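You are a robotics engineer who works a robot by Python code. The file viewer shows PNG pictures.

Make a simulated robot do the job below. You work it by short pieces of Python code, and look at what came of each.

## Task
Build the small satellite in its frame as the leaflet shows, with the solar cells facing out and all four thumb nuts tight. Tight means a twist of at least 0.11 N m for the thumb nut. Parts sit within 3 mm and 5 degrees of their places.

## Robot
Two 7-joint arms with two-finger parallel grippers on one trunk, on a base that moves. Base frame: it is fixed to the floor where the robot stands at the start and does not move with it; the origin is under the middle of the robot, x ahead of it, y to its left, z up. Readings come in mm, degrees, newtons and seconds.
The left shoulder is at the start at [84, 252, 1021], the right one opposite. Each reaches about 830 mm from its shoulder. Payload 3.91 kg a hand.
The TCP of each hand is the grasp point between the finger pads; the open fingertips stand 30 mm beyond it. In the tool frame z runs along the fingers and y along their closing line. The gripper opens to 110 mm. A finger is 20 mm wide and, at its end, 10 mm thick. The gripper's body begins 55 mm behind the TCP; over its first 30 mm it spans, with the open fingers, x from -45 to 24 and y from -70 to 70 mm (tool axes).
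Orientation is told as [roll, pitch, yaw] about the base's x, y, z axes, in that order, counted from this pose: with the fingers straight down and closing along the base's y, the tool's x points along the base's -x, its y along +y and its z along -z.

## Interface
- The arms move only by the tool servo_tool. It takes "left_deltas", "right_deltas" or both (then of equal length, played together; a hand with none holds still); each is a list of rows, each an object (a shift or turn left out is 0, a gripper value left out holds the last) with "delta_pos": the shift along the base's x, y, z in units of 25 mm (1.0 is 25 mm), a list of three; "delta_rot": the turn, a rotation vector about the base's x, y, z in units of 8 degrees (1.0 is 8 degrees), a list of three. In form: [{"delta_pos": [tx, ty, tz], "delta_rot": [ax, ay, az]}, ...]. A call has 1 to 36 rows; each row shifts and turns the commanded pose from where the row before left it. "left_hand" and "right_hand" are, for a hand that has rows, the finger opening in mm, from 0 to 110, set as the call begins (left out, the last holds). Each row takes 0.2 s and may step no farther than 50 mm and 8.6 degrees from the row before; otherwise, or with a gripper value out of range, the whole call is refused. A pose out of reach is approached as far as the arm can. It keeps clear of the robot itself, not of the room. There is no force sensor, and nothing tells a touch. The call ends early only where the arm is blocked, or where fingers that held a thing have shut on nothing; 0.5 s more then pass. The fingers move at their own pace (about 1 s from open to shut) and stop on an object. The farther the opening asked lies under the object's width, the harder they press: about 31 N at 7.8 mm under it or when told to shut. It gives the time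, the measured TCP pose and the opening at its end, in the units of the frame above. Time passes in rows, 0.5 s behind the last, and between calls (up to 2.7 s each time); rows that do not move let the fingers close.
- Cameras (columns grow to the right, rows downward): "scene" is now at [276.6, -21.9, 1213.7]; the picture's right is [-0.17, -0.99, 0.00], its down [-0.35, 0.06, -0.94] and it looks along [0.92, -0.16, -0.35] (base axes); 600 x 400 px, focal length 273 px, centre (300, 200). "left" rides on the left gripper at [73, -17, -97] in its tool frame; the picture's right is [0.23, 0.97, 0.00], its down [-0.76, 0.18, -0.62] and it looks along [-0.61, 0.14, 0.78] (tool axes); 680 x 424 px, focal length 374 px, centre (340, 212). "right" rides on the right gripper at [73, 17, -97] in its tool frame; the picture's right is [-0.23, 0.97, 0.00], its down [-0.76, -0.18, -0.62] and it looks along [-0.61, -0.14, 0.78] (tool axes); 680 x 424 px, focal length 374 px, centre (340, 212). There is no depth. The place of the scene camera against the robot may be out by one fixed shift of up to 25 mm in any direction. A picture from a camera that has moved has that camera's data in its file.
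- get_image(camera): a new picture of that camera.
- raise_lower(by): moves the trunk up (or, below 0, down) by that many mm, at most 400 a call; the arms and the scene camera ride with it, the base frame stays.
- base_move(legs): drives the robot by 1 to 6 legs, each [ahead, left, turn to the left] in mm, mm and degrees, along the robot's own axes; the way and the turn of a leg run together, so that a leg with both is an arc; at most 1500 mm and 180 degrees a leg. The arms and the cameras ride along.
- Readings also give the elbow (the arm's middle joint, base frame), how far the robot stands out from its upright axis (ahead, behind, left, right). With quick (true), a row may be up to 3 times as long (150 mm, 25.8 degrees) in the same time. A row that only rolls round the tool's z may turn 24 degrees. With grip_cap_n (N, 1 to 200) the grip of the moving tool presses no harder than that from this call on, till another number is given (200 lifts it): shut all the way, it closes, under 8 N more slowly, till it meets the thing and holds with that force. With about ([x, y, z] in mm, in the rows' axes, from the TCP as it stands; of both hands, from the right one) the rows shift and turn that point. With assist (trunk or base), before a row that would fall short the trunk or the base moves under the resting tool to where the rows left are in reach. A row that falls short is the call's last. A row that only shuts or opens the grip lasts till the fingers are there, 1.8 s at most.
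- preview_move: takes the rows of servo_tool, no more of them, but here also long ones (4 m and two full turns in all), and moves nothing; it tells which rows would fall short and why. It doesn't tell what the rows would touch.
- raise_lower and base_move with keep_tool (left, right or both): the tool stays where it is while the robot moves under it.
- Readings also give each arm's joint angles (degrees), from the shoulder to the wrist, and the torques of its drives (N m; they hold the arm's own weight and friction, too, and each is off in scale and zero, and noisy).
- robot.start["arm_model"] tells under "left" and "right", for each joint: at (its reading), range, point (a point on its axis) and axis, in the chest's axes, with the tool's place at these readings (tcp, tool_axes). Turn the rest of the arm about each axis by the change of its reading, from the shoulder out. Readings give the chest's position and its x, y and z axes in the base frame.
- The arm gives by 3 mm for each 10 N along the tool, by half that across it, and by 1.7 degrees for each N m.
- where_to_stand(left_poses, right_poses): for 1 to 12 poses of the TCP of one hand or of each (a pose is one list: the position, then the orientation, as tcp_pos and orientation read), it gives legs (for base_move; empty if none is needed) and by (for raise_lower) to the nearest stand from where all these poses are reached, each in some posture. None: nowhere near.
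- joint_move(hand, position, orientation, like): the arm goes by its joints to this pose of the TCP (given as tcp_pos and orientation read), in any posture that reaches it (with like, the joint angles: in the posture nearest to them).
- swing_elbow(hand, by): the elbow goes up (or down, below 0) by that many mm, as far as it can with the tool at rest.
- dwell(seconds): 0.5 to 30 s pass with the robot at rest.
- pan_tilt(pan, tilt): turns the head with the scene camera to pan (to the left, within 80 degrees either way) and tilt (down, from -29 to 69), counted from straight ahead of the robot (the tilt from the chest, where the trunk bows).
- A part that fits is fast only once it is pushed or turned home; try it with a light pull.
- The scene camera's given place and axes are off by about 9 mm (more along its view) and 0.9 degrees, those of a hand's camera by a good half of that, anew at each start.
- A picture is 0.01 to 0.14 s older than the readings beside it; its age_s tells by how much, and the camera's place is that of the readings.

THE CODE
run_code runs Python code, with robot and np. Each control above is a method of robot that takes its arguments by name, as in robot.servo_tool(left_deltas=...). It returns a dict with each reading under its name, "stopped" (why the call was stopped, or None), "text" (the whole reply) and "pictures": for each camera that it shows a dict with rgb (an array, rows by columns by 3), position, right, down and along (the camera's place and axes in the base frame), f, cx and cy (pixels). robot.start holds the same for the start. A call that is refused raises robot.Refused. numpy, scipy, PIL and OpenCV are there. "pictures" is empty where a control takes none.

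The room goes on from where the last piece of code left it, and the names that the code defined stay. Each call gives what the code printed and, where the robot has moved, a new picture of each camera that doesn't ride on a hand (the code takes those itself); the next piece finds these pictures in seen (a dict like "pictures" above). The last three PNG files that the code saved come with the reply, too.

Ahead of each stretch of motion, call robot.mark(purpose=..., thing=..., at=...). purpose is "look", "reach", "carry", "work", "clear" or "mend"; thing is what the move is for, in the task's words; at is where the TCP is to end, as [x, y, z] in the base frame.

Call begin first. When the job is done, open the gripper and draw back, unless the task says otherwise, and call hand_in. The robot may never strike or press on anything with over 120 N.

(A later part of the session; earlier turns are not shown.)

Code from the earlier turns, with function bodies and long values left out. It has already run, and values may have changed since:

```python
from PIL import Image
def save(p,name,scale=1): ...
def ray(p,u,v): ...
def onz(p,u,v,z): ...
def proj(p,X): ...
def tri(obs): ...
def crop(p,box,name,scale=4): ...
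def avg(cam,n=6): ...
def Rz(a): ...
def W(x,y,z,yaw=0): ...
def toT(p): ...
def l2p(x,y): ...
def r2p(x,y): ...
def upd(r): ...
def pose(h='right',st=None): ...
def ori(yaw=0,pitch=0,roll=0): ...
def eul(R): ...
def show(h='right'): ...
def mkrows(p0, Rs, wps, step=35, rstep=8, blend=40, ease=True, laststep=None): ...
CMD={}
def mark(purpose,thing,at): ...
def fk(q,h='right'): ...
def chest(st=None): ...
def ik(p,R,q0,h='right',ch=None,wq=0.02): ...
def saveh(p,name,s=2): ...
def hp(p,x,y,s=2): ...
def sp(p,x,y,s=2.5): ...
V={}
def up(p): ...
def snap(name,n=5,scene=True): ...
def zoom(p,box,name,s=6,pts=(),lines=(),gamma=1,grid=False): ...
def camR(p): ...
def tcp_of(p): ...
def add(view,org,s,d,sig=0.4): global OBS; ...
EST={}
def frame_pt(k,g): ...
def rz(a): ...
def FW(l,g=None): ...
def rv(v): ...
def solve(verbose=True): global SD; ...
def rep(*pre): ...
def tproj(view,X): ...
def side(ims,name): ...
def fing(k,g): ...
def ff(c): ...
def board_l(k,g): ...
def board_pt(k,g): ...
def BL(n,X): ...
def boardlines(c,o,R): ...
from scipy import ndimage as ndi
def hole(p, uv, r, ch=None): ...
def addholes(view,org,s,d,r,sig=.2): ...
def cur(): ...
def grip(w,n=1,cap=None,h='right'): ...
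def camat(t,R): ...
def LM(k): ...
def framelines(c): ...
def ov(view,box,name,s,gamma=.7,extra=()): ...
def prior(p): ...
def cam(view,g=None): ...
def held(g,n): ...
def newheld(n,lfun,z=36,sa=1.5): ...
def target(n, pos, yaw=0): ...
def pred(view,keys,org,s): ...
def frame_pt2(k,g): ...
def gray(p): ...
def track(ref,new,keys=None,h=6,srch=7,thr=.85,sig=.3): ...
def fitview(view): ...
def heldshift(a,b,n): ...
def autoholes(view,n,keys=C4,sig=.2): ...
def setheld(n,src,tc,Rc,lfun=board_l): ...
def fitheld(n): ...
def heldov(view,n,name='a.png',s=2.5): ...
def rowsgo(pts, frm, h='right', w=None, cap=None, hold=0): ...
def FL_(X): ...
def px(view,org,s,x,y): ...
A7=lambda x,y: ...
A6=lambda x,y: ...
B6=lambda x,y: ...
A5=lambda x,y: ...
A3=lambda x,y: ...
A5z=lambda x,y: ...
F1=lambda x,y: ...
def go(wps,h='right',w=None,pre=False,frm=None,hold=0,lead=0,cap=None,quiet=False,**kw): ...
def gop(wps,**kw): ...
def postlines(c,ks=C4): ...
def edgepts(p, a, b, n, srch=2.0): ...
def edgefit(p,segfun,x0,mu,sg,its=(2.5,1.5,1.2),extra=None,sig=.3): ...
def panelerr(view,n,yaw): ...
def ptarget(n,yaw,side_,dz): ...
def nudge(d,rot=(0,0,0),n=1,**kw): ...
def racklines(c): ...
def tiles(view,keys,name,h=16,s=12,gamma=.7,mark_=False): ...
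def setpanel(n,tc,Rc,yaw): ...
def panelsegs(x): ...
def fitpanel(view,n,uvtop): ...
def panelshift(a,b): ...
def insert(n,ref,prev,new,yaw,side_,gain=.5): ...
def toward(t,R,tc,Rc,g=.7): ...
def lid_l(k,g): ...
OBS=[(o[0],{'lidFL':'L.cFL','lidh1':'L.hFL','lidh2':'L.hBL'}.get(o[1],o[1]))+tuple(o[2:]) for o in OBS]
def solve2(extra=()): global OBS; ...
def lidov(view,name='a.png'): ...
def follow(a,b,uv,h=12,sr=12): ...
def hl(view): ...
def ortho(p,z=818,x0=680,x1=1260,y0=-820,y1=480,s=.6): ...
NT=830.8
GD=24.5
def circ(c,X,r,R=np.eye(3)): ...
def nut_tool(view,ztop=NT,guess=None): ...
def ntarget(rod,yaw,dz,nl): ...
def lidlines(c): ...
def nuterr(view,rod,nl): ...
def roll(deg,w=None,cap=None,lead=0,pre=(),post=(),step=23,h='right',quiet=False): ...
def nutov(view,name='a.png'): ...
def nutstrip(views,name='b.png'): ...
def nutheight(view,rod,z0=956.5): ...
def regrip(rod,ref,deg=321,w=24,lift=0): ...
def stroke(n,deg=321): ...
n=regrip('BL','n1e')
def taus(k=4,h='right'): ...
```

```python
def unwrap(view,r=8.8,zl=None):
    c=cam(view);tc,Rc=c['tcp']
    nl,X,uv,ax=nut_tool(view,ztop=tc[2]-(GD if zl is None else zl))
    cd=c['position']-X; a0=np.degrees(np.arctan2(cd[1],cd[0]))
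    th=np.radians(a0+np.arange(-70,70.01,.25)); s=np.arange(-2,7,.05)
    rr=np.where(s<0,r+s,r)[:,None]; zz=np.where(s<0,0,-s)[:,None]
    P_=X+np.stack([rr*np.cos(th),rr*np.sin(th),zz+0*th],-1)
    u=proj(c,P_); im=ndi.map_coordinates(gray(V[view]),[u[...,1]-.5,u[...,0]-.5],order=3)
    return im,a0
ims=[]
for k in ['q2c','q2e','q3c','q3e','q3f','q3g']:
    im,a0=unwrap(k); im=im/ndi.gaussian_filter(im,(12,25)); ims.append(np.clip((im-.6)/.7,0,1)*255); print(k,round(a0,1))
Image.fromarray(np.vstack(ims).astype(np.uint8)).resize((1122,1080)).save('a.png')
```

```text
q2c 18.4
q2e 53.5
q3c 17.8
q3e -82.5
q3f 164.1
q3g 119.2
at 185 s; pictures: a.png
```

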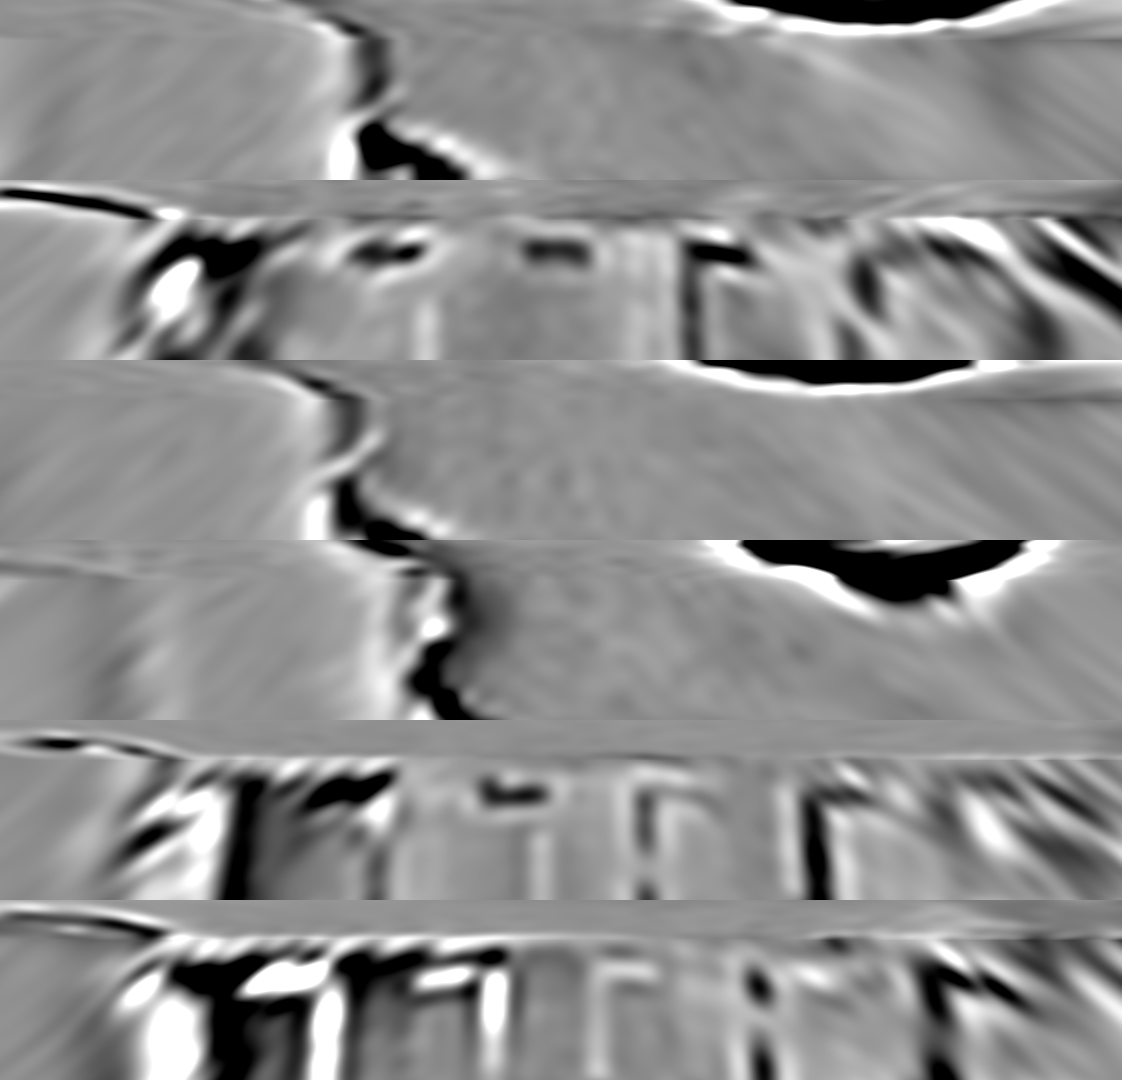

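```python
def nuthole(view,u0=(342.5,277),rad=6):
    g=ndi.gaussian_filter(gray(V[view]),3)-ndi.gaussian_filter(gray(V[view]),9); i0,j0=int(u0[0])-rad,int(u0[1])-rad
    j,i=np.unravel_index(g[j0:j0+2*rad+1,i0:i0+2*rad+1].argmin(),(2*rad+1,)*2)
    return hole(V[view],(i0+i+.5,j0+j+.5),6)
def unwrap(view,r=8.8,ztop=954.8):
    c=cam(view);tc,Rc=c['tcp']
    uv,ax=nuthole(view); X=onz(c,*uv,tc[2]-GD)
    cd=c['position']-X; a0=np.degrees(np.arctan2(cd[1],cd[0]))
    th=np.radians(a0+np.arange(-70,70.01,.25)); s=np.arange(-2,7,.05)
    rr=np.where(s<0,r+s,r)[:,None]; zz=np.where(s<0,0,-s)[:,None]
    P_=X+np.stack([rr*np.cos(th),rr*np.sin(th),zz+0*th],-1)
    u=proj(c,P_); im=ndi.map_coordinates(gray(V[view]),[u[...,1]-.5,u[...,0]-.5],order=3)
    return im,a0
def knurl(views,name='a.png',r=8.8):
    ims=[]
    for k in views:
        im,a0=unwrap(k,r); im=im/ndi.gaussian_filter(im,(12,25)); ims.append(np.clip((im-.6)/.7,0,1)*255); print(k,round(a0,1))
    Image.fromarray(np.vstack(ims).astype(np.uint8)).resize((1122,180*len(ims))).save(name)
knurl(['q2c','q2e','q3c','q3e','q3f','q3g'])
c=cam('q3f');uv,ax=nuthole('q3f');X=onz(c,*uv,c['tcp'][0][2]-GD)
zoom(V['q3f'],(305,245,380,320),'c.png',10,gamma=.6,lines=[circ(c,X,8.8)]);
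```

```text
q2c 15.0
q2e 53.5
q3c 14.7
q3e -86.7
q3f 164.1
q3g 119.2
at 185 s; pictures: a.png, c.png
```

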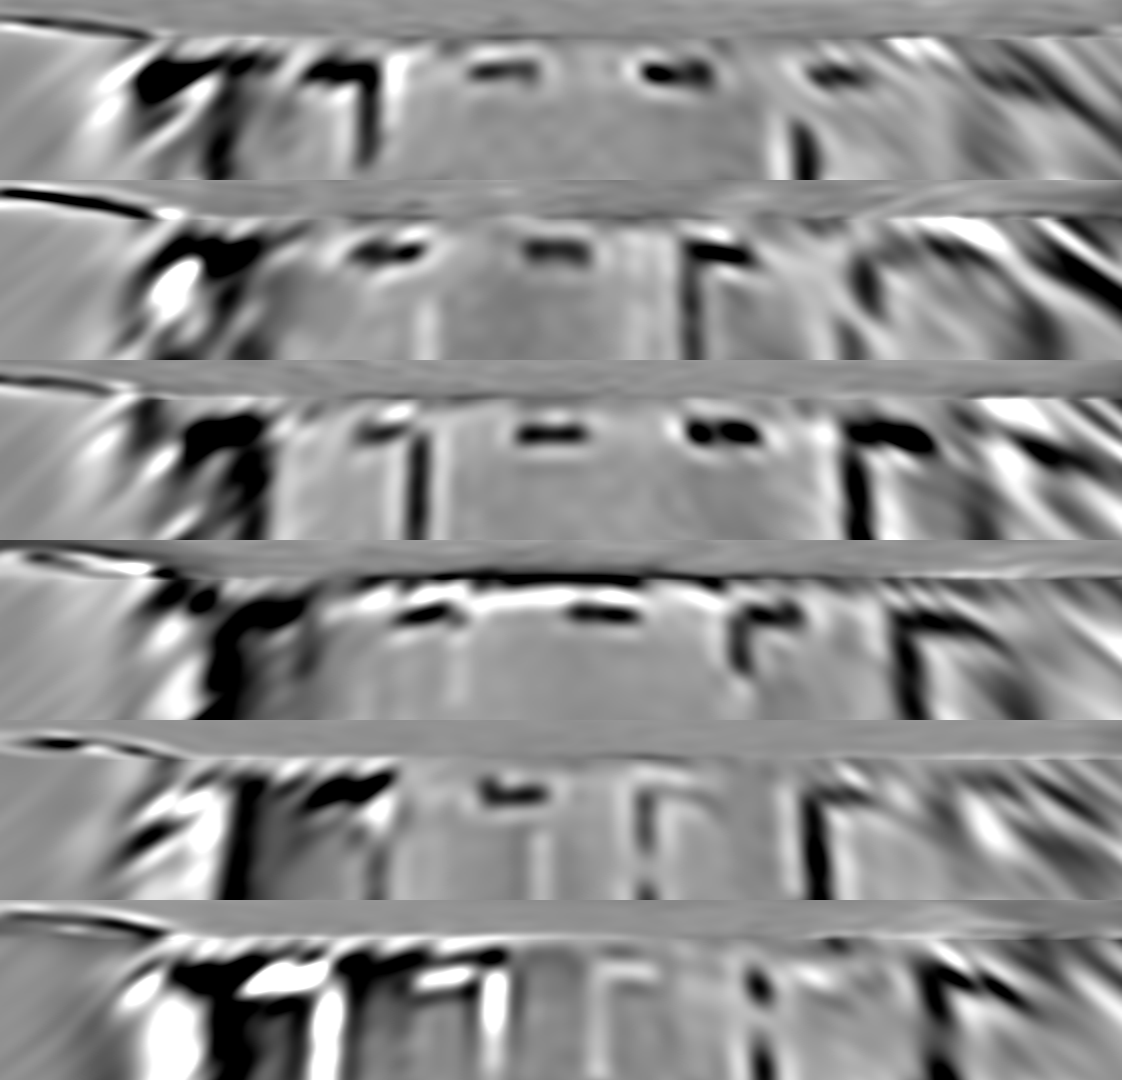

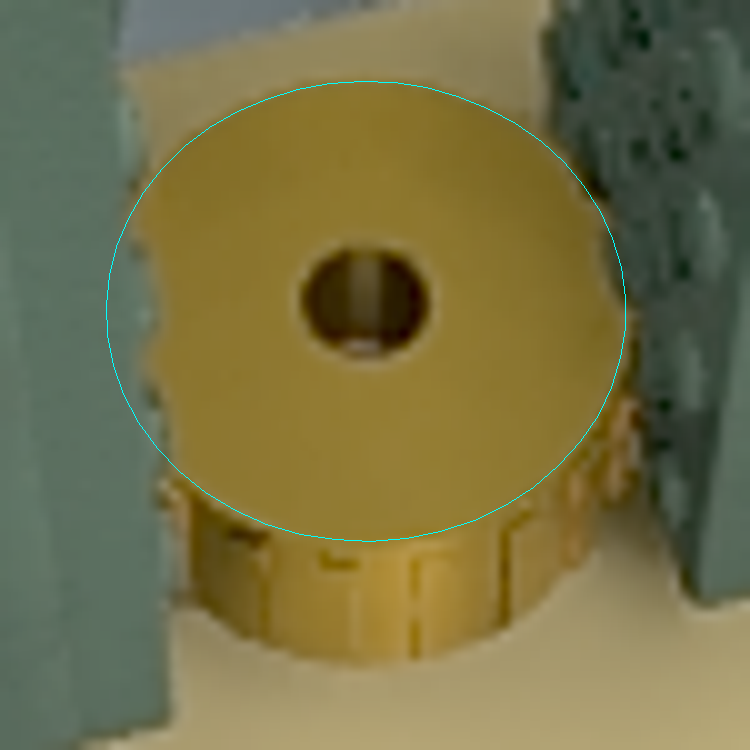

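```python
roll(-15,step=3);snap(n+'h',scene=False)
knurl(['q3f','q3g','q3h'])
```

```text
t 186.6 right [ 913.87 -499.42  980.4 ] [  0.1  -0.2 -62.6] w 15.6 stopped None
   q [121.6, 75.6, -82.0, 127.1, 96.8, -98.0, 114.5] tau [9.85, 1.15, 6.91, -0.6, -0.05, -0.48, 0.33] elbow [ 704. -722. 1122.] chest [ 574. -153. 1122.]
q3f 164.1
q3g 119.2
q3h 104.6
at 187 s; pictures: scene, a.png
```

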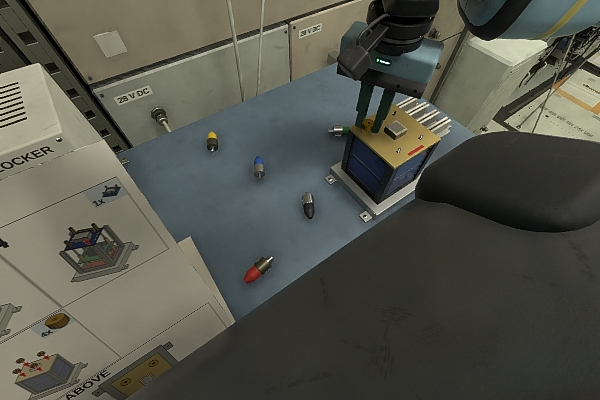

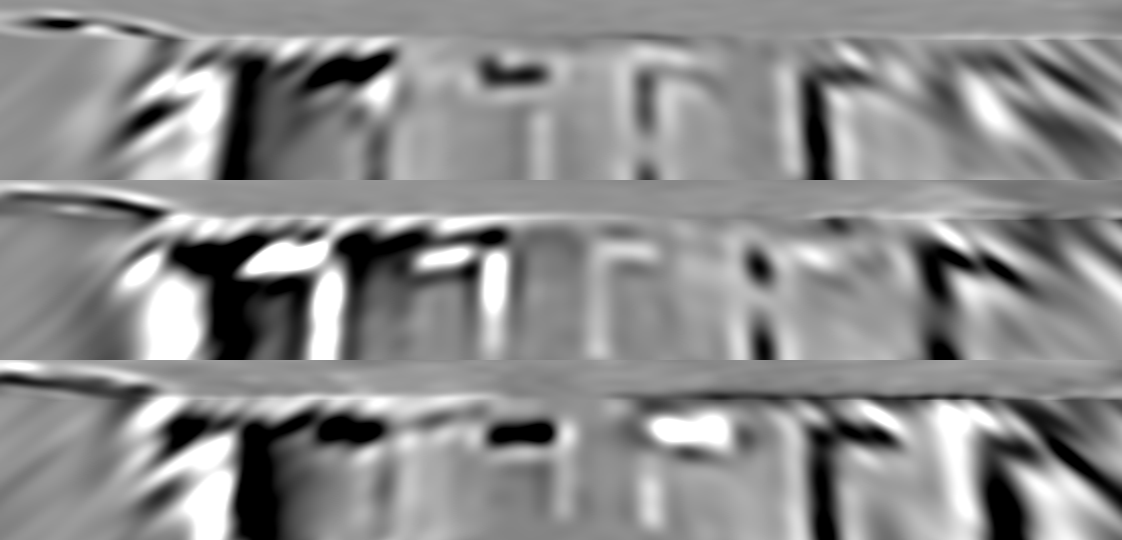

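```python
p0,R0=pose(); XC=LM('nutC'); print(XC)
hov=np.r_[XC[:2],NT+GD+14]
wps=[(np.array([890,-540,1012.]),ori(-35)),(np.array([805,-650,1000.]),ori(40)),(hov+[0,0,50],ori(68)),(hov,ori(75))]
st=(np.array([914,-499,998.]),ori(-62.6))
print(go(wps,pre=True,frm=st))
```

```text
[ 797.22 -667.48  830.7 ]
19 every row is in reach
True
at 187 s; pictures: scene
```

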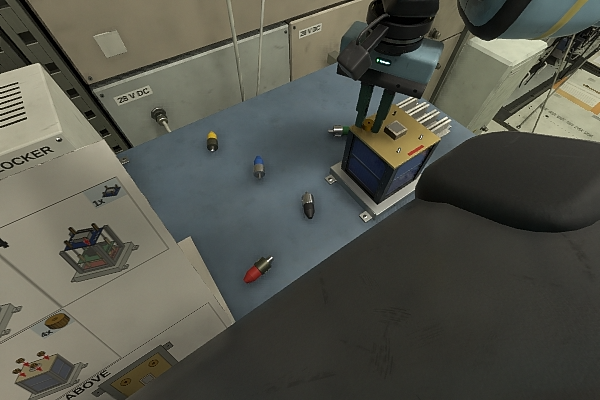

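```python
mark('clear','thumb nut',p0+[0,0,18])
go([(p0+[0,0,18],None)],frm=(p0,R0),w=24,lead=2,step=12)
snap('n1z',scene=False)
mark('reach','thumb nut',hov)
gop(wps,frm=CMD['right'],w=36)
snap('n2a')
nl,X,uv,ax=nut_tool('n2a',guess=XC); print(nl,X,uv,ax)
zoom(V['n1z'],(0,0,680,424),'b.png',1.5,gamma=.8)
zoom(V['n2a'],(0,0,680,424),'a.png',2,gamma=.8,pts=[uv]);
```

```text
t 188.0 right [ 913.2  -499.64  997.7 ] [  0.4  -0.2 -63.2] w 23.6 stopped None
   q [123.2, 75.1, -80.2, 126.4, 99.0, -100.4, 115.3] tau [10.71, -1.18, 7.01, -0.74, 0.06, -0.03, 0.01] elbow [ 705. -716. 1126.] chest [ 573. -153. 1122.]
20 every row is in reach
t 192.4 right [ 795.29 -667.17  867.5 ] [-0.1  0.  12.2] w 35.7 stopped None
   q [118.9, 111.5, -101.0, 127.6, 83.2, -81.5, 4.4] tau [1.92, -0.03, 7.17, 0.86, -0.02, 0.02, 0.03] elbow [ 496. -727. 1106.] chest [ 573. -153. 1122.]
[-1.42  0.24 36.52] [ 796.79 -667.67  830.8 ] [340.22 289.47] [10.82 11.68]
at 192 s; pictures: scene, b.png, a.png
```

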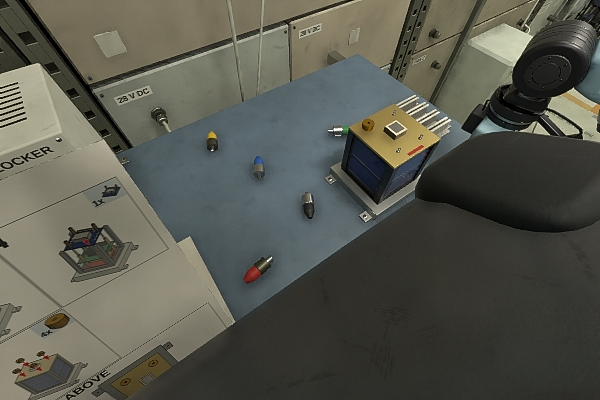

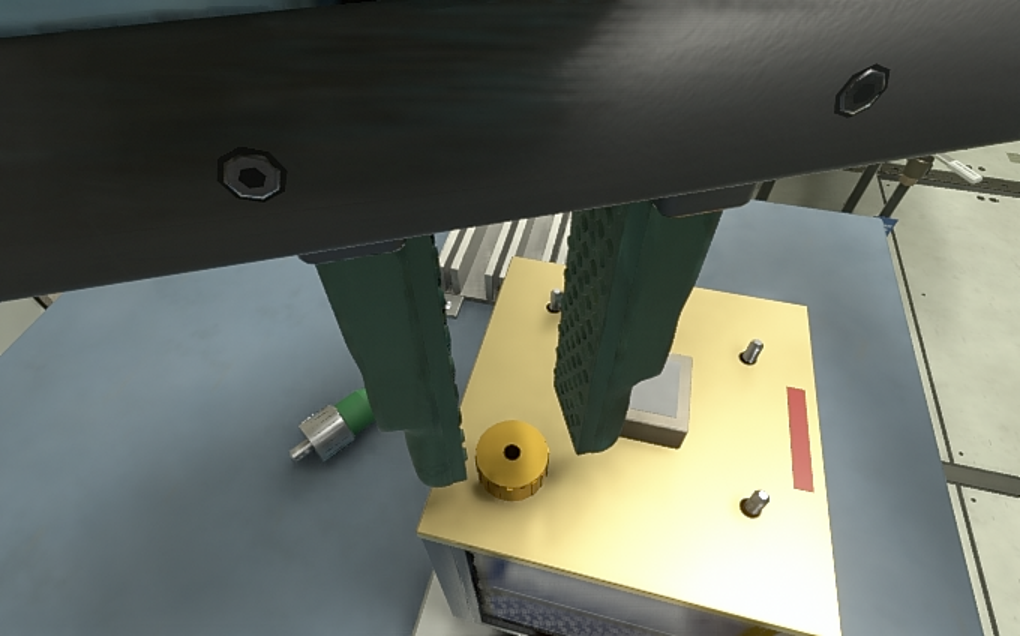

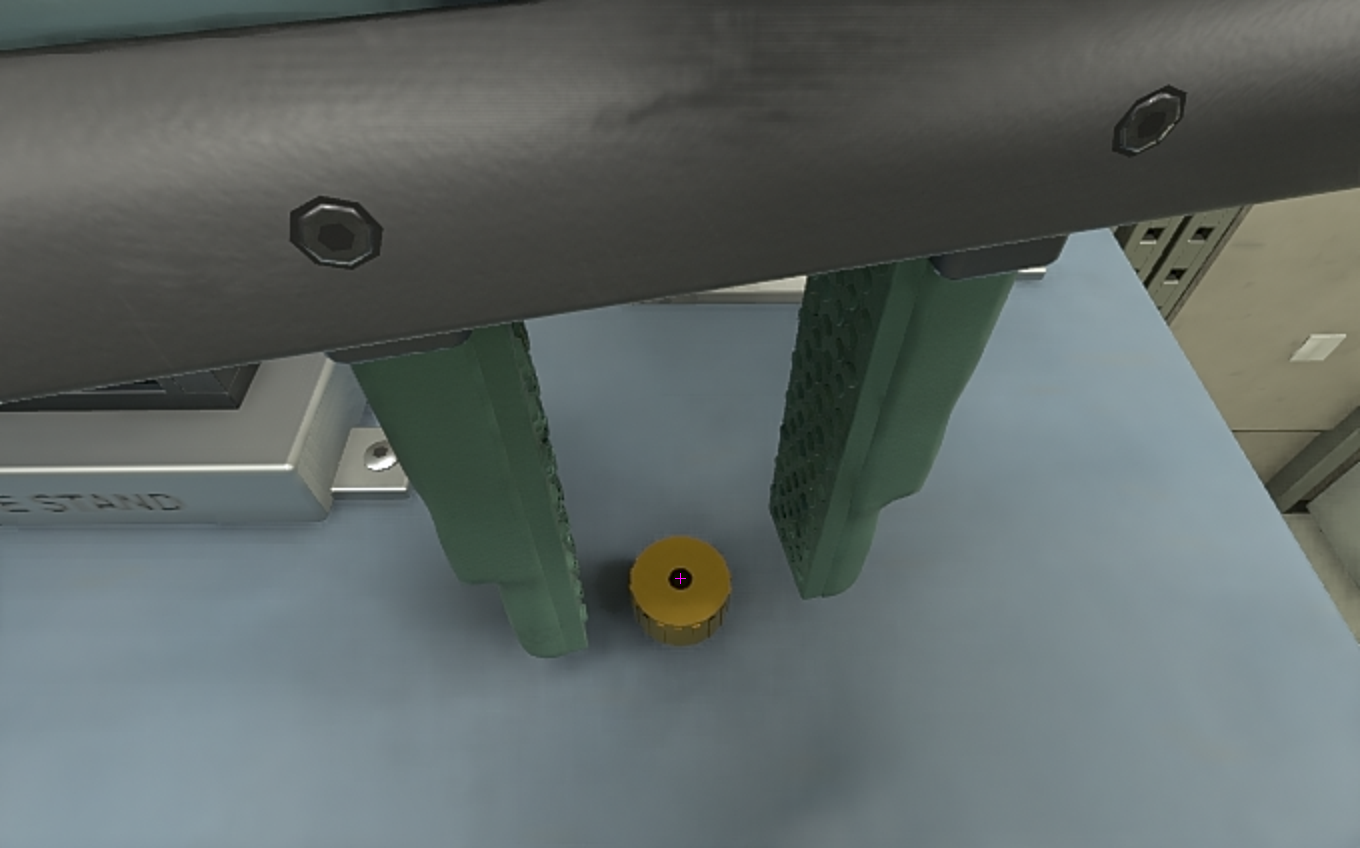

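```python
R0=np.diag([-1.,1,-1])
for k in ['n1z','n2a']:
    V[k]['tcp']=pose('right',V[k]['st']); V[k].pop('tcpc',None)
print(eul(CMD['right'][1]),CMD['right'][0])
nl,X,uv,ax=nut_tool('n2a',guess=XC); tc,Rc=cam('n2a')['tcp']; print(nl,X,uv,ax,tc,eul(Rc))
Rg=ori(12.2); tg=X-Rg@[.3,0,GD]; print(tg)
mark('reach','thumb nut',tg)
go([(tg,Rg)],frm=(tc,Rc),step=6)
snap('n2b',scene=False); nl,X,uv,ax=nut_tool('n2b'); print(nl,X,uv,ax)
zoom(V['n2b'],(220,150,460,380),'a.png',4,gamma=.8,pts=[uv]);
```

```text
[ 0.1 -0.2 12.4] [ 797.22 -667.48  869.3 ]
[-1.42  0.24 36.52] [ 796.64 -666.88  830.8 ] [340.23 289.47] [10.8  11.69] [ 795.29 -667.35  867.32] [-0.11 -0.   12.19]
[ 796.93 -666.82  855.3 ]
t 193.4 right [ 797.81 -665.76  855.3 ] [-0.1  0.1 12.1] w 35.7 stopped None
   q [118.0, 110.6, -102.4, 127.1, 82.1, -79.3, 5.2] tau [2.0, 0.13, 6.89, 0.68, -0.02, 0.03, -0.01] elbow [ 502. -727. 1108.] chest [ 574. -153. 1122.]
[ 1.56 -0.83 24.74] [ 796.91 -667.54  830.8 ] [345.21 280.38] [11.29 12.8 ]
at 193 s; pictures: scene, a.png
```

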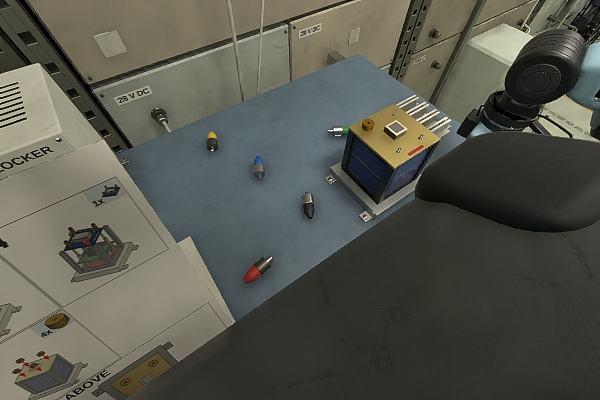

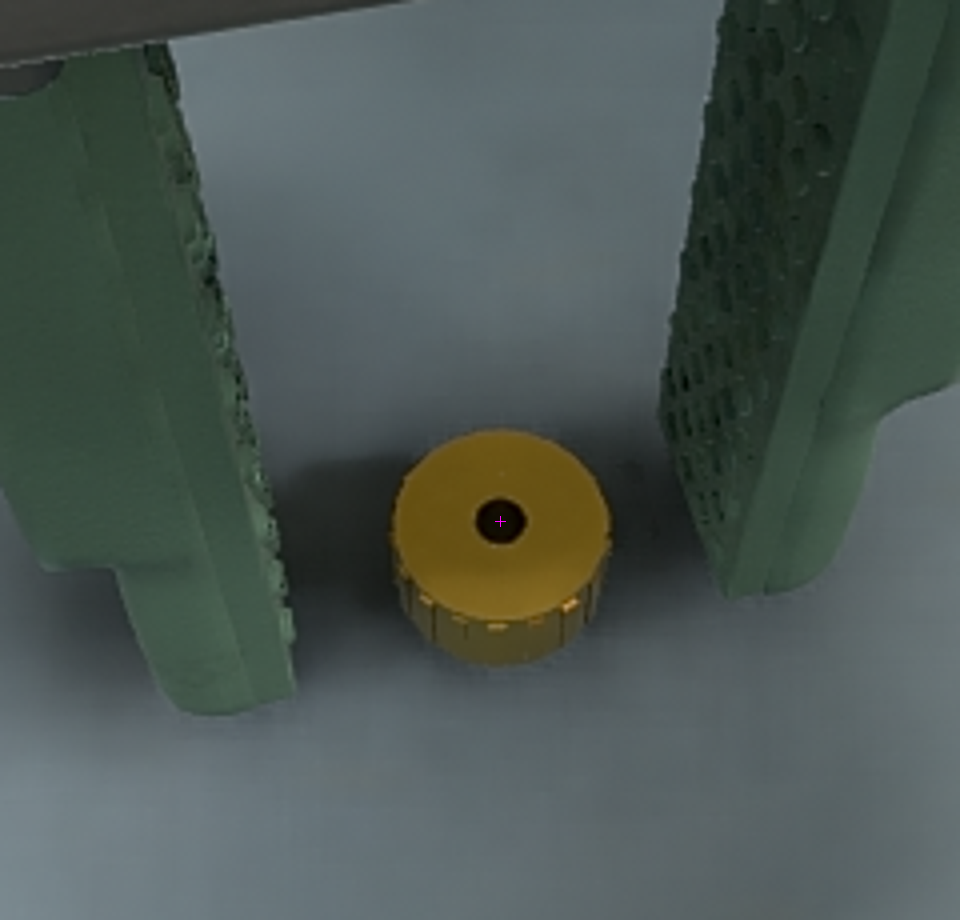

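```python
tc,Rc=cam('n2b')['tcp']; d=Rc@((nl-[.3,0,GD])*[.7,.6,.7])
nudge(d); grip(0,cap=24)
snap('n2c',scene=False)
c=cam('n2c');uv,ax=nuthole('n2c');tc,Rc=c['tcp'];X=onz(c,*uv,NT);nl=Rc.T@(X-tc);print(nl,X,uv,ax)
zoom(V['n2c'],(220,150,460,380),'a.png',4,gamma=.8,pts=[uv]);
print([o[1] for o in OBS if o[0]=='n1e'])
```

```text
t 194.0 right [ 797.96 -668.76  856.  ] [-0.2 -0.1 12.2] w 35.7 stopped None
   q [120.5, 111.0, -104.6, 127.0, 81.4, -79.9, 4.9] tau [1.6, -0.64, 6.82, 0.76, 0.0, 0.03, -0.02] elbow [ 500. -723. 1104.] chest [ 573. -153. 1124.]
t 195.0 right [ 797.96 -668.76  855.8 ] [-0.3  0.  12.2] w 16.2 stopped None
   q [120.4, 111.0, -104.6, 127.0, 81.4, -79.9, 4.8] tau [1.83, -0.47, 6.95, 0.9, -0.04, 0.06, -0.05] elbow [ 500. -723. 1104.] chest [ 573. -152. 1123.]
[ 0.03 -0.16 25.06] [ 797.94 -668.68  830.8 ] [342.24 277.31] [11.31 12.7 ]
['F.rtBR', 'F.rtFL', 'nutC', 'F.scBR', 'F.eiBR', 'F.eoBR', 'F.scFL', 'F.eoFL', 'F.eiFL', 'F.baBR', 'F.baFL', 'lcBL', 'lcBR']
at 195 s; pictures: scene, a.png
```

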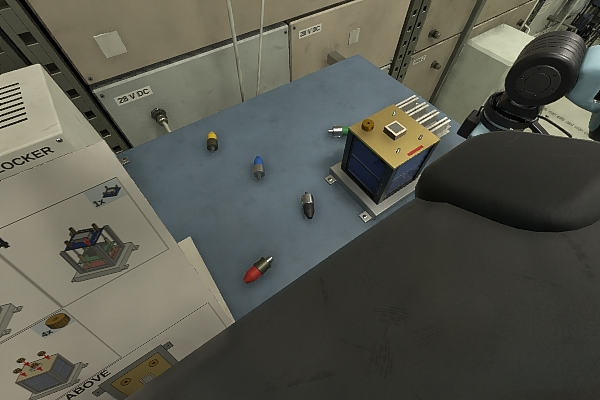

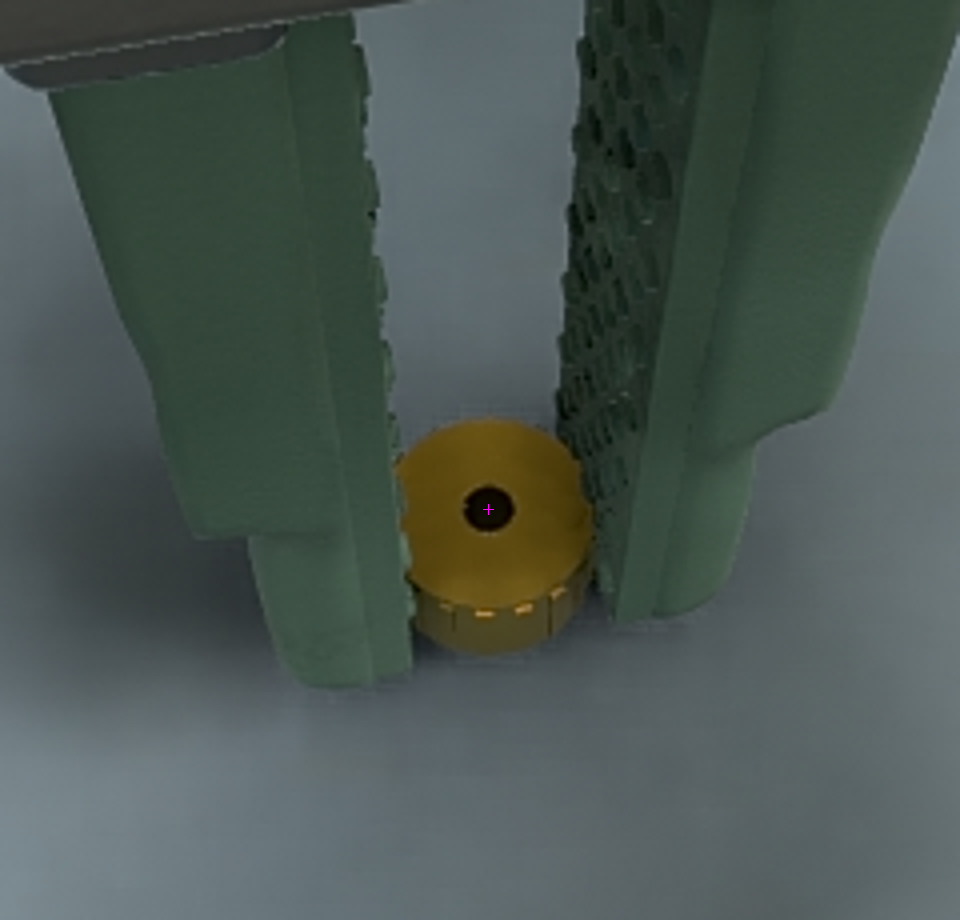

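```python
def nl_of(view,z):
    c=cam(view);tc,Rc=c['tcp'];uv,ax=nuthole(view); o=Rc.T@(c['position']-tc); d=Rc.T@(c['along']+(uv[0]-340)/c['f']*c['right']+(uv[1]-212)/c['f']*c['down'])
    return o+d*(z-o[2])/d[2]
print(nl_of('n1d',24.5),nl_of('n1e',24.5),nl_of('n2c',24.8))
nl=nl_of('n2c',24.8)
tg,Rg=ntarget('BR',197,3,nl); pp,Rp=pose()
wps=[(pp+[0,0,60],ori(25)),(np.array([815,-655,1000.]),ori(80)),(np.array([880,-600,1012.]),ori(150)),(tg+[0,0,14],ori(192)),(tg,Rg)]
mark('carry','thumb nut',tg)
gop(wps,frm=(pp,Rp))
snap('n2d'); print(nl_of('n2d',24.8)); nutov('n2d');
```

```text
[ 0.27 -0.05 24.5 ] [ 0.32 -0.04 24.5 ] [ 0.17 -0.13 24.8 ]
25 every row is in reach
t 200.4 right [ 913.86 -559.58  990.2 ] [   0.6   -0.1 -163.2] w 16.2 stopped None
   q [126.3, 82.2, -85.3, 122.2, 97.0, -100.0, -156.2] tau [9.46, -1.12, 7.23, -0.21, 0.01, 0.07, 0.04] elbow [ 665. -730. 1126.] chest [ 574. -154. 1123.]
[ 0.17 -0.11 24.8 ]
at 200 s; pictures: scene, a.png
```

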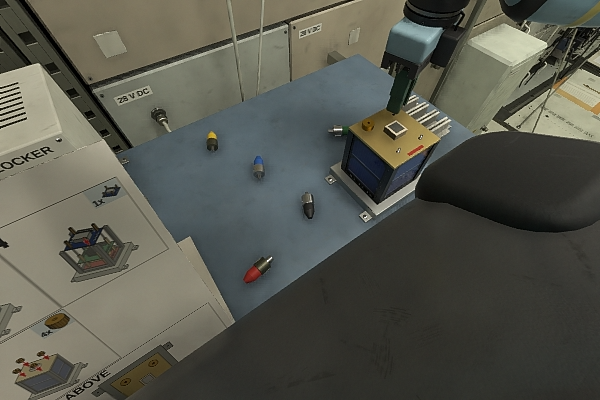

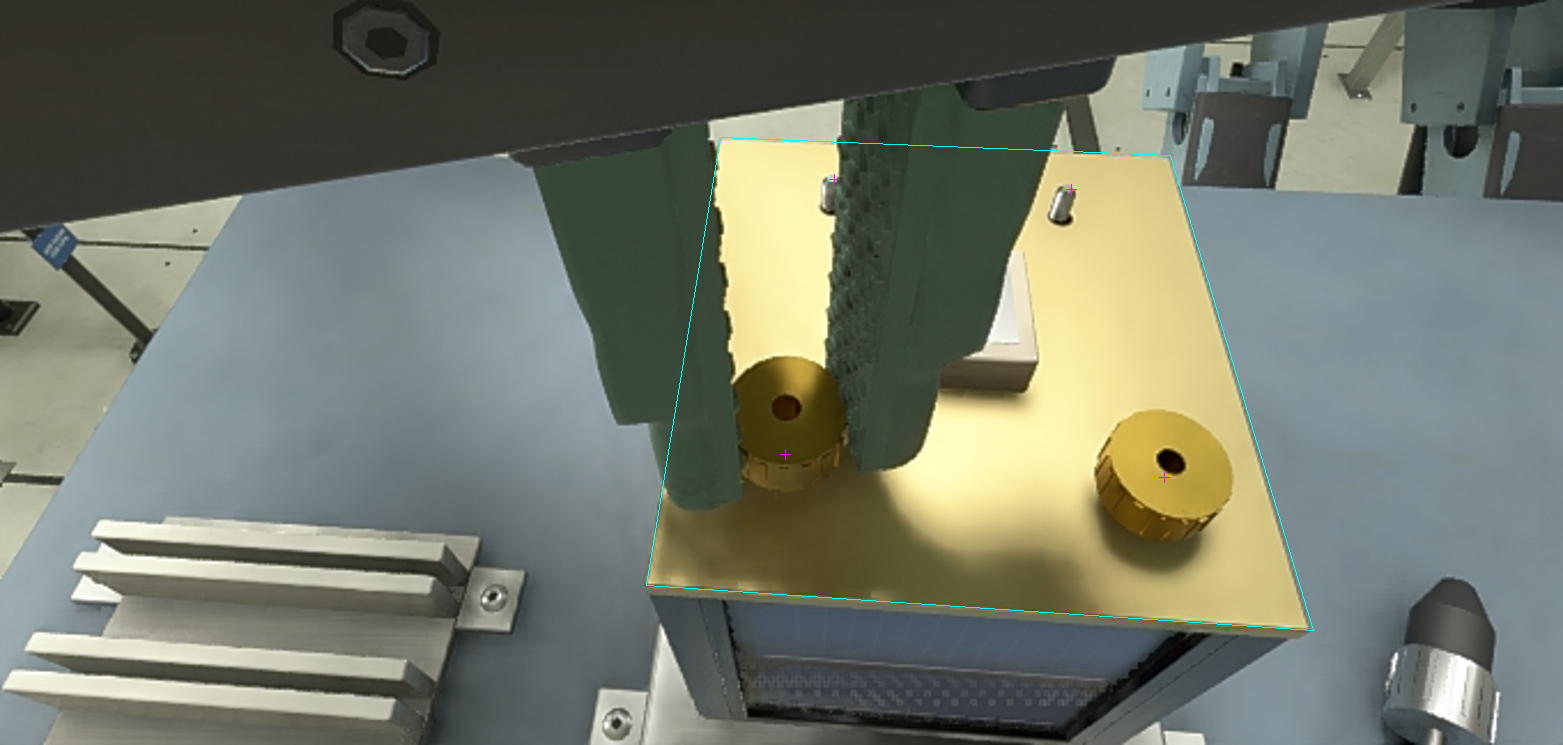

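```python
track('n1e','n2d',keys=['F.rtFL','F.scBR','F.eiBR','F.eoBR','F.baBR','lcBL','lcBR'],thr=.8)
print({k:LM(k) for k in ['lcBL','lcBR','rk1','rk2']})
ks=['F.rtFL','lcBL','lcBR','F.scBR','rk1','rk2','F.rtFR']
c=cam('n2d');print({k:proj(c,LM(k)) for k in ks})
cv=tiles('n2d',ks,'a.png',mark_=True)
```

```text
tracked ['F.eiBR', 'lcBR']
{'lcBL': array([ 933.84, -477.62,  941.7 ]), 'lcBR': array([ 933.57, -578.3 ,  941.7 ]), 'rk1': array([ 992.79, -645.45,  822.34]), 'rk2': array([ 903.05, -645.52,  821.9 ])}
{'F.rtFL': array([465.69, 182.23]), 'lcBL': array([573.33, 375.02]), 'lcBR': array([283.08, 355.65]), 'F.scBR': array([269.  , 415.39]), 'rk1': array([166.13, 539.66]), 'rk2': array([214.1 , 361.35]), 'F.rtFR': array([362.77, 177.93])}
at 200 s; pictures: a.png
```

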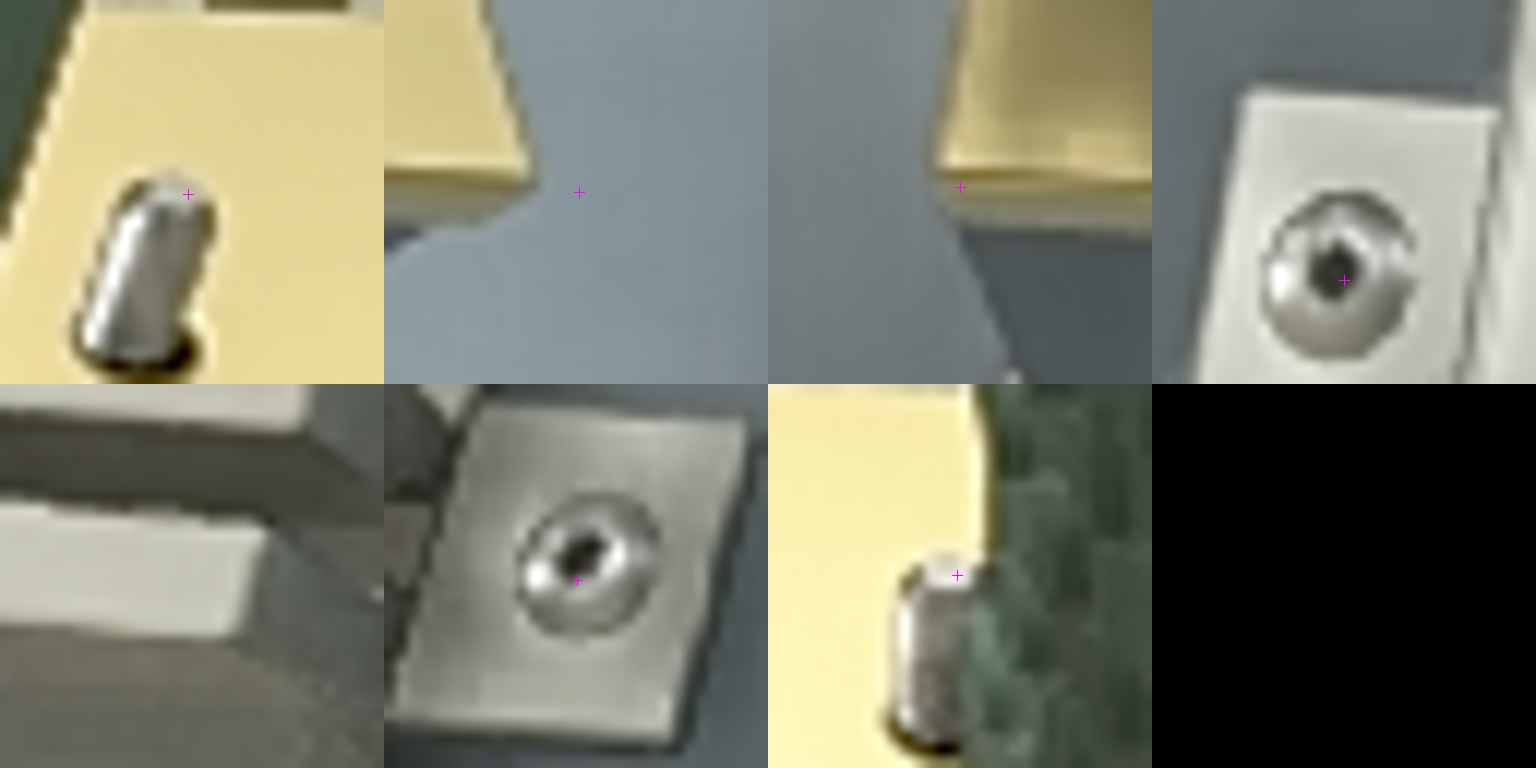

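```python
def setlm(k,X): EST.update({'%s:%d'%(k,i):float(X[i]) for i in range(3)})
setlm('ntBL',np.r_[LM('F.rtBL')[:2],954.85])
OBS[:]=[o for o in OBS if o[0]!='n2d']
add('n2d',(0,0),1,{'F.rtFL':cv(177,192),'F.scBR':cv(1334,272),'rk2':cv(584,556),'F.rtFR':cv(950,572),'ntBL':hole(V['n2d'],proj(cam('n2d'),LM('ntBL')),5.7)[0]},.3)
add('n2d',(0,0),1,{'lcBR':cv(938,168)},.8)
ks=['F.eoBR','F.eiBR','F.baBR','ra','rb','rc','rd','re','rf','rg']
tc,Rc=fitview('n2d'); c=cam('n2d')
print({k:proj(c,LM(k)) for k in ks}); print(cv(1243,90),cv(1497,107))
for o in OBS:
    if o[0]=='n2d': print(o[1],np.array(o[2:4])-proj(c,LM(o[1])))
print(onz(c,*cv(533,174),941.7),onz(c,*cv(938,168),941.7))
print('err',nuterr('n2d','BR',nl),eul(Rc))
```

```text
n2d n 6 med 0.16 d [ 0.33  0.45  0.22  0.01 -0.03  0.09] dropped []
{'F.eoBR': array([255.26, 430.39]), 'F.eiBR': array([261.12, 398.84]), 'F.baBR': array([277.13, 438.9 ]), 'ra': array([221.78, 374.8 ]), 'rb': array([228.82, 348.44]), 'rc': array([210.05, 333.29]), 'rd': array([191.61, 343.32]), 're': array([175.16, 395.83]), 'rf': array([187.55, 357.11]), 'rg': array([169.83, 412.95])}
[260.58 399.5 ] [281.75 400.92]
F.rtFL [ 0.   -0.07]
F.scBR [-0.23  0.17]
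rk2 [ 0.91 -1.19]
F.rtFR [0.13 0.02]
ntBL [-0.06  0.15]
lcBR [-0.82 -0.66]
[ 933.57 -478.17  941.7 ] [ 933.36 -578.64  941.7 ]
err [0.46 0.78 2.8 ] [   0.51   -0.09 -163.12]
at 200 s; pictures: none, as the robot has not moved
```

```python
setlm('lcBL2',onz(c,*cv(533,174),941.7)); setlm('lcBR2',onz(c,*cv(938,168),941.7)); setlm('rk2b',onz(c,*cv(584,556),821.9))
OBS[:]=[o for o in OBS if not(o[0]=='n2d' and o[1] in('lcBR','rk2'))]
add('n2d',(0,0),1,{'lcBL2':cv(533,174),'lcBR2':cv(938,168),'rk2b':cv(584,556),'F.eiBR':cv(1243,90)},.3)
def look(name,ref,rod):
    snap(name,scene=False);track(ref,name,h=6);tc,Rc=fitview(name); e=nuterr(name,rod,nl); print('err',e,'nl',nl_of(name,nl[2]),'tc',tc); return e
e=nuterr('n2d','BR',nl); nudge(-.85*(e-[0,0,1])); e=look('n2e','n2d','BR')
```

```text
t 201.1 right [ 913.16 -557.87  987.4 ] [   0.6   -0.1 -163.4] w 16.2 stopped None
   q [126.1, 82.3, -85.4, 122.3, 96.9, -99.8, -156.2] tau [9.33, -1.87, 7.13, -0.63, -0.1, 0.09, 0.03] elbow [ 666. -728. 1124.] chest [ 574. -154. 1123.]
tracked ['F.rtFL', 'F.scBR', 'F.rtFR', 'ntBL', 'lcBL2', 'lcBR2', 'rk2b', 'F.eiBR']
n2e n 8 med 0.18 d [ 0.21 -0.09  0.84  0.06 -0.01  0.05] dropped []
err [-0.34  0.01  1.34] nl [ 0.18 -0.12 24.8 ] tc [ 913.29 -558.45  988.89]
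at 201 s; pictures: scene
```

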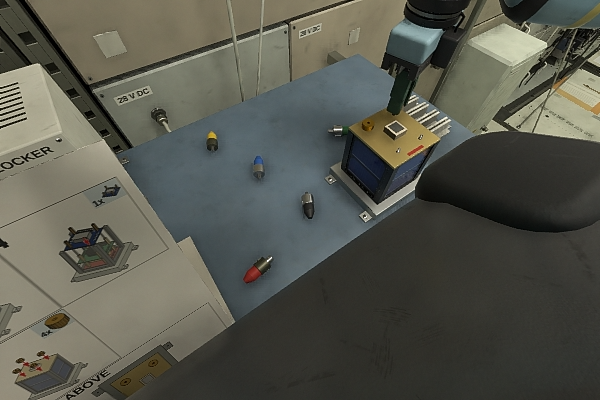

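```python
nudge([.15,0,-4],n=3); e=look('n2f','n2d','BR')
nutstrip(['n2d','n2e','n2f'],'c.png')
```

```text
t 201.9 right [ 913.6  -558.32  985.5 ] [   0.5   -0.1 -163.4] w 16.2 stopped None
   q [125.7, 82.4, -85.6, 122.4, 96.5, -99.4, -156.2] tau [9.23, -1.02, 7.18, -0.18, -0.08, 0.11, -0.01] elbow [ 662. -733. 1124.] chest [ 574. -154. 1123.]
tracked ['F.rtFL', 'F.scBR', 'F.rtFR', 'ntBL', 'lcBL2', 'lcBR2', 'rk2b', 'F.eiBR']
n2f n 8 med 0.16 d [0.14 0.33 0.47 0.06 0.03 0.04] dropped []
err [-0.07  0.26 -1.87] nl [ 0.18 -0.13 24.8 ] tc [ 913.58 -558.23  985.68]
at 202 s; pictures: scene, c.png
```

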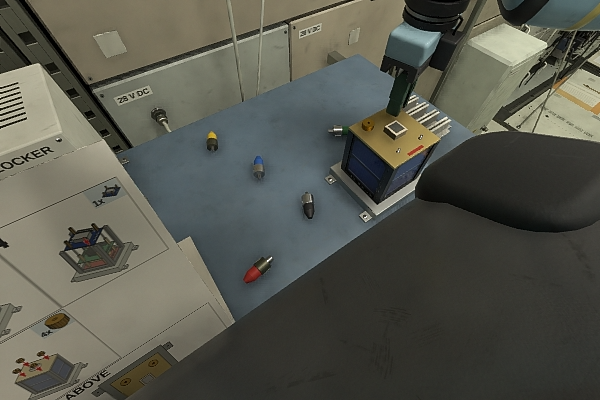

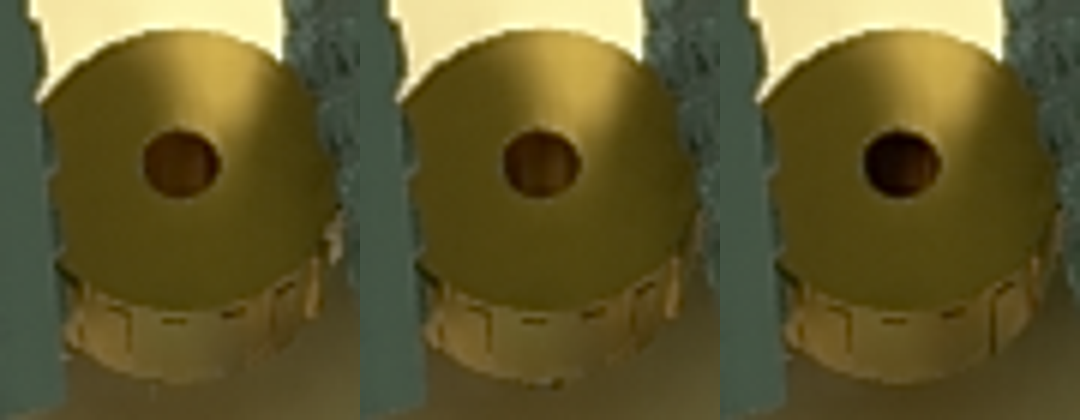

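```python
nudge([0,-.1,-4.3],n=3); e=look('n2g','n2d','BR')
for k in ['n1f','n1g','n1h']: print(k,nuterr(k,'BL',np.array([.3,0,24.5])),V[k]['st']['right_joint torques'],nl_of(k,24.5))
```

```text
t 202.5 right [ 913.69 -559.04  981.7 ] [   0.5   -0.1 -163.4] w 15.6 stopped None
   q [125.3, 82.6, -85.7, 122.5, 96.2, -98.9, -156.3] tau [7.8, -2.25, 6.5, -0.2, 0.05, 0.52, 0.04] elbow [ 661. -732. 1123.] chest [ 574. -154. 1123.]
tracked ['F.rtFL', 'F.scBR', 'ntBL', 'lcBL2', 'lcBR2', 'rk2b', 'F.eiBR']
n2g n 7 med 0.15 d [-0.14  0.16  0.19  0.06 -0.02  0.04] dropped []
err [-0.32 -0.16 -5.15] nl [ 0.58 -0.06 24.8 ] tc [ 913.32 -558.65  982.41]
n1f [0.83 0.04 1.13] [10.46, -0.01, 6.97, -0.25, -0.07, 0.12, -0.05] [ 0.31 -0.04 24.5 ]
n1g [ 0.53 -0.18 -2.95] [10.69, 0.21, 7.02, -0.23, -0.06, 0.11, -0.04] [ 0.31 -0.05 24.5 ]
n1h [ 0.19  0.12 -4.82] [9.28, 0.64, 6.38, -0.33, -0.3, -0.03, -0.04] [ 0.4  -0.06 24.5 ]
at 203 s; pictures: scene
```

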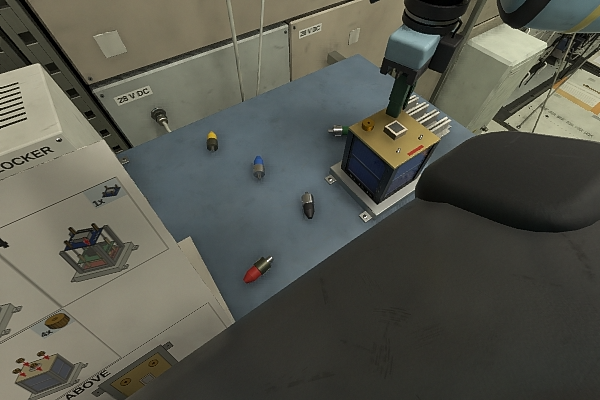

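```python
mark('work','thumb nut',np.r_[LM('F.rtBR')[:2],979.5])
print(nutheight('n2g','BR'))
roll(-321,step=22); snap('n2h',scene=False); print(nl_of('n2h',24.8))
nutstrip(['n2f','n2g','n2h'],'c.png'); nutov('n2h');
```

```text
(957.44, array([ 0.04, -0.  ]), array([11.31, 12.84]))
t 206.1 right [ 912.93 -558.99  982.3 ] [   0.7   -0.2 -124.3] w 15.5 stopped None
   q [121.0, 82.8, -81.7, 122.9, 95.4, -98.7, 164.7] tau [7.87, -0.47, 6.45, 0.37, 0.41, -0.09, 0.01] elbow [ 662. -734. 1119.] chest [ 573. -152. 1124.]
[ 0.45 -0.07 24.8 ]
at 206 s; pictures: scene, c.png, a.png
```

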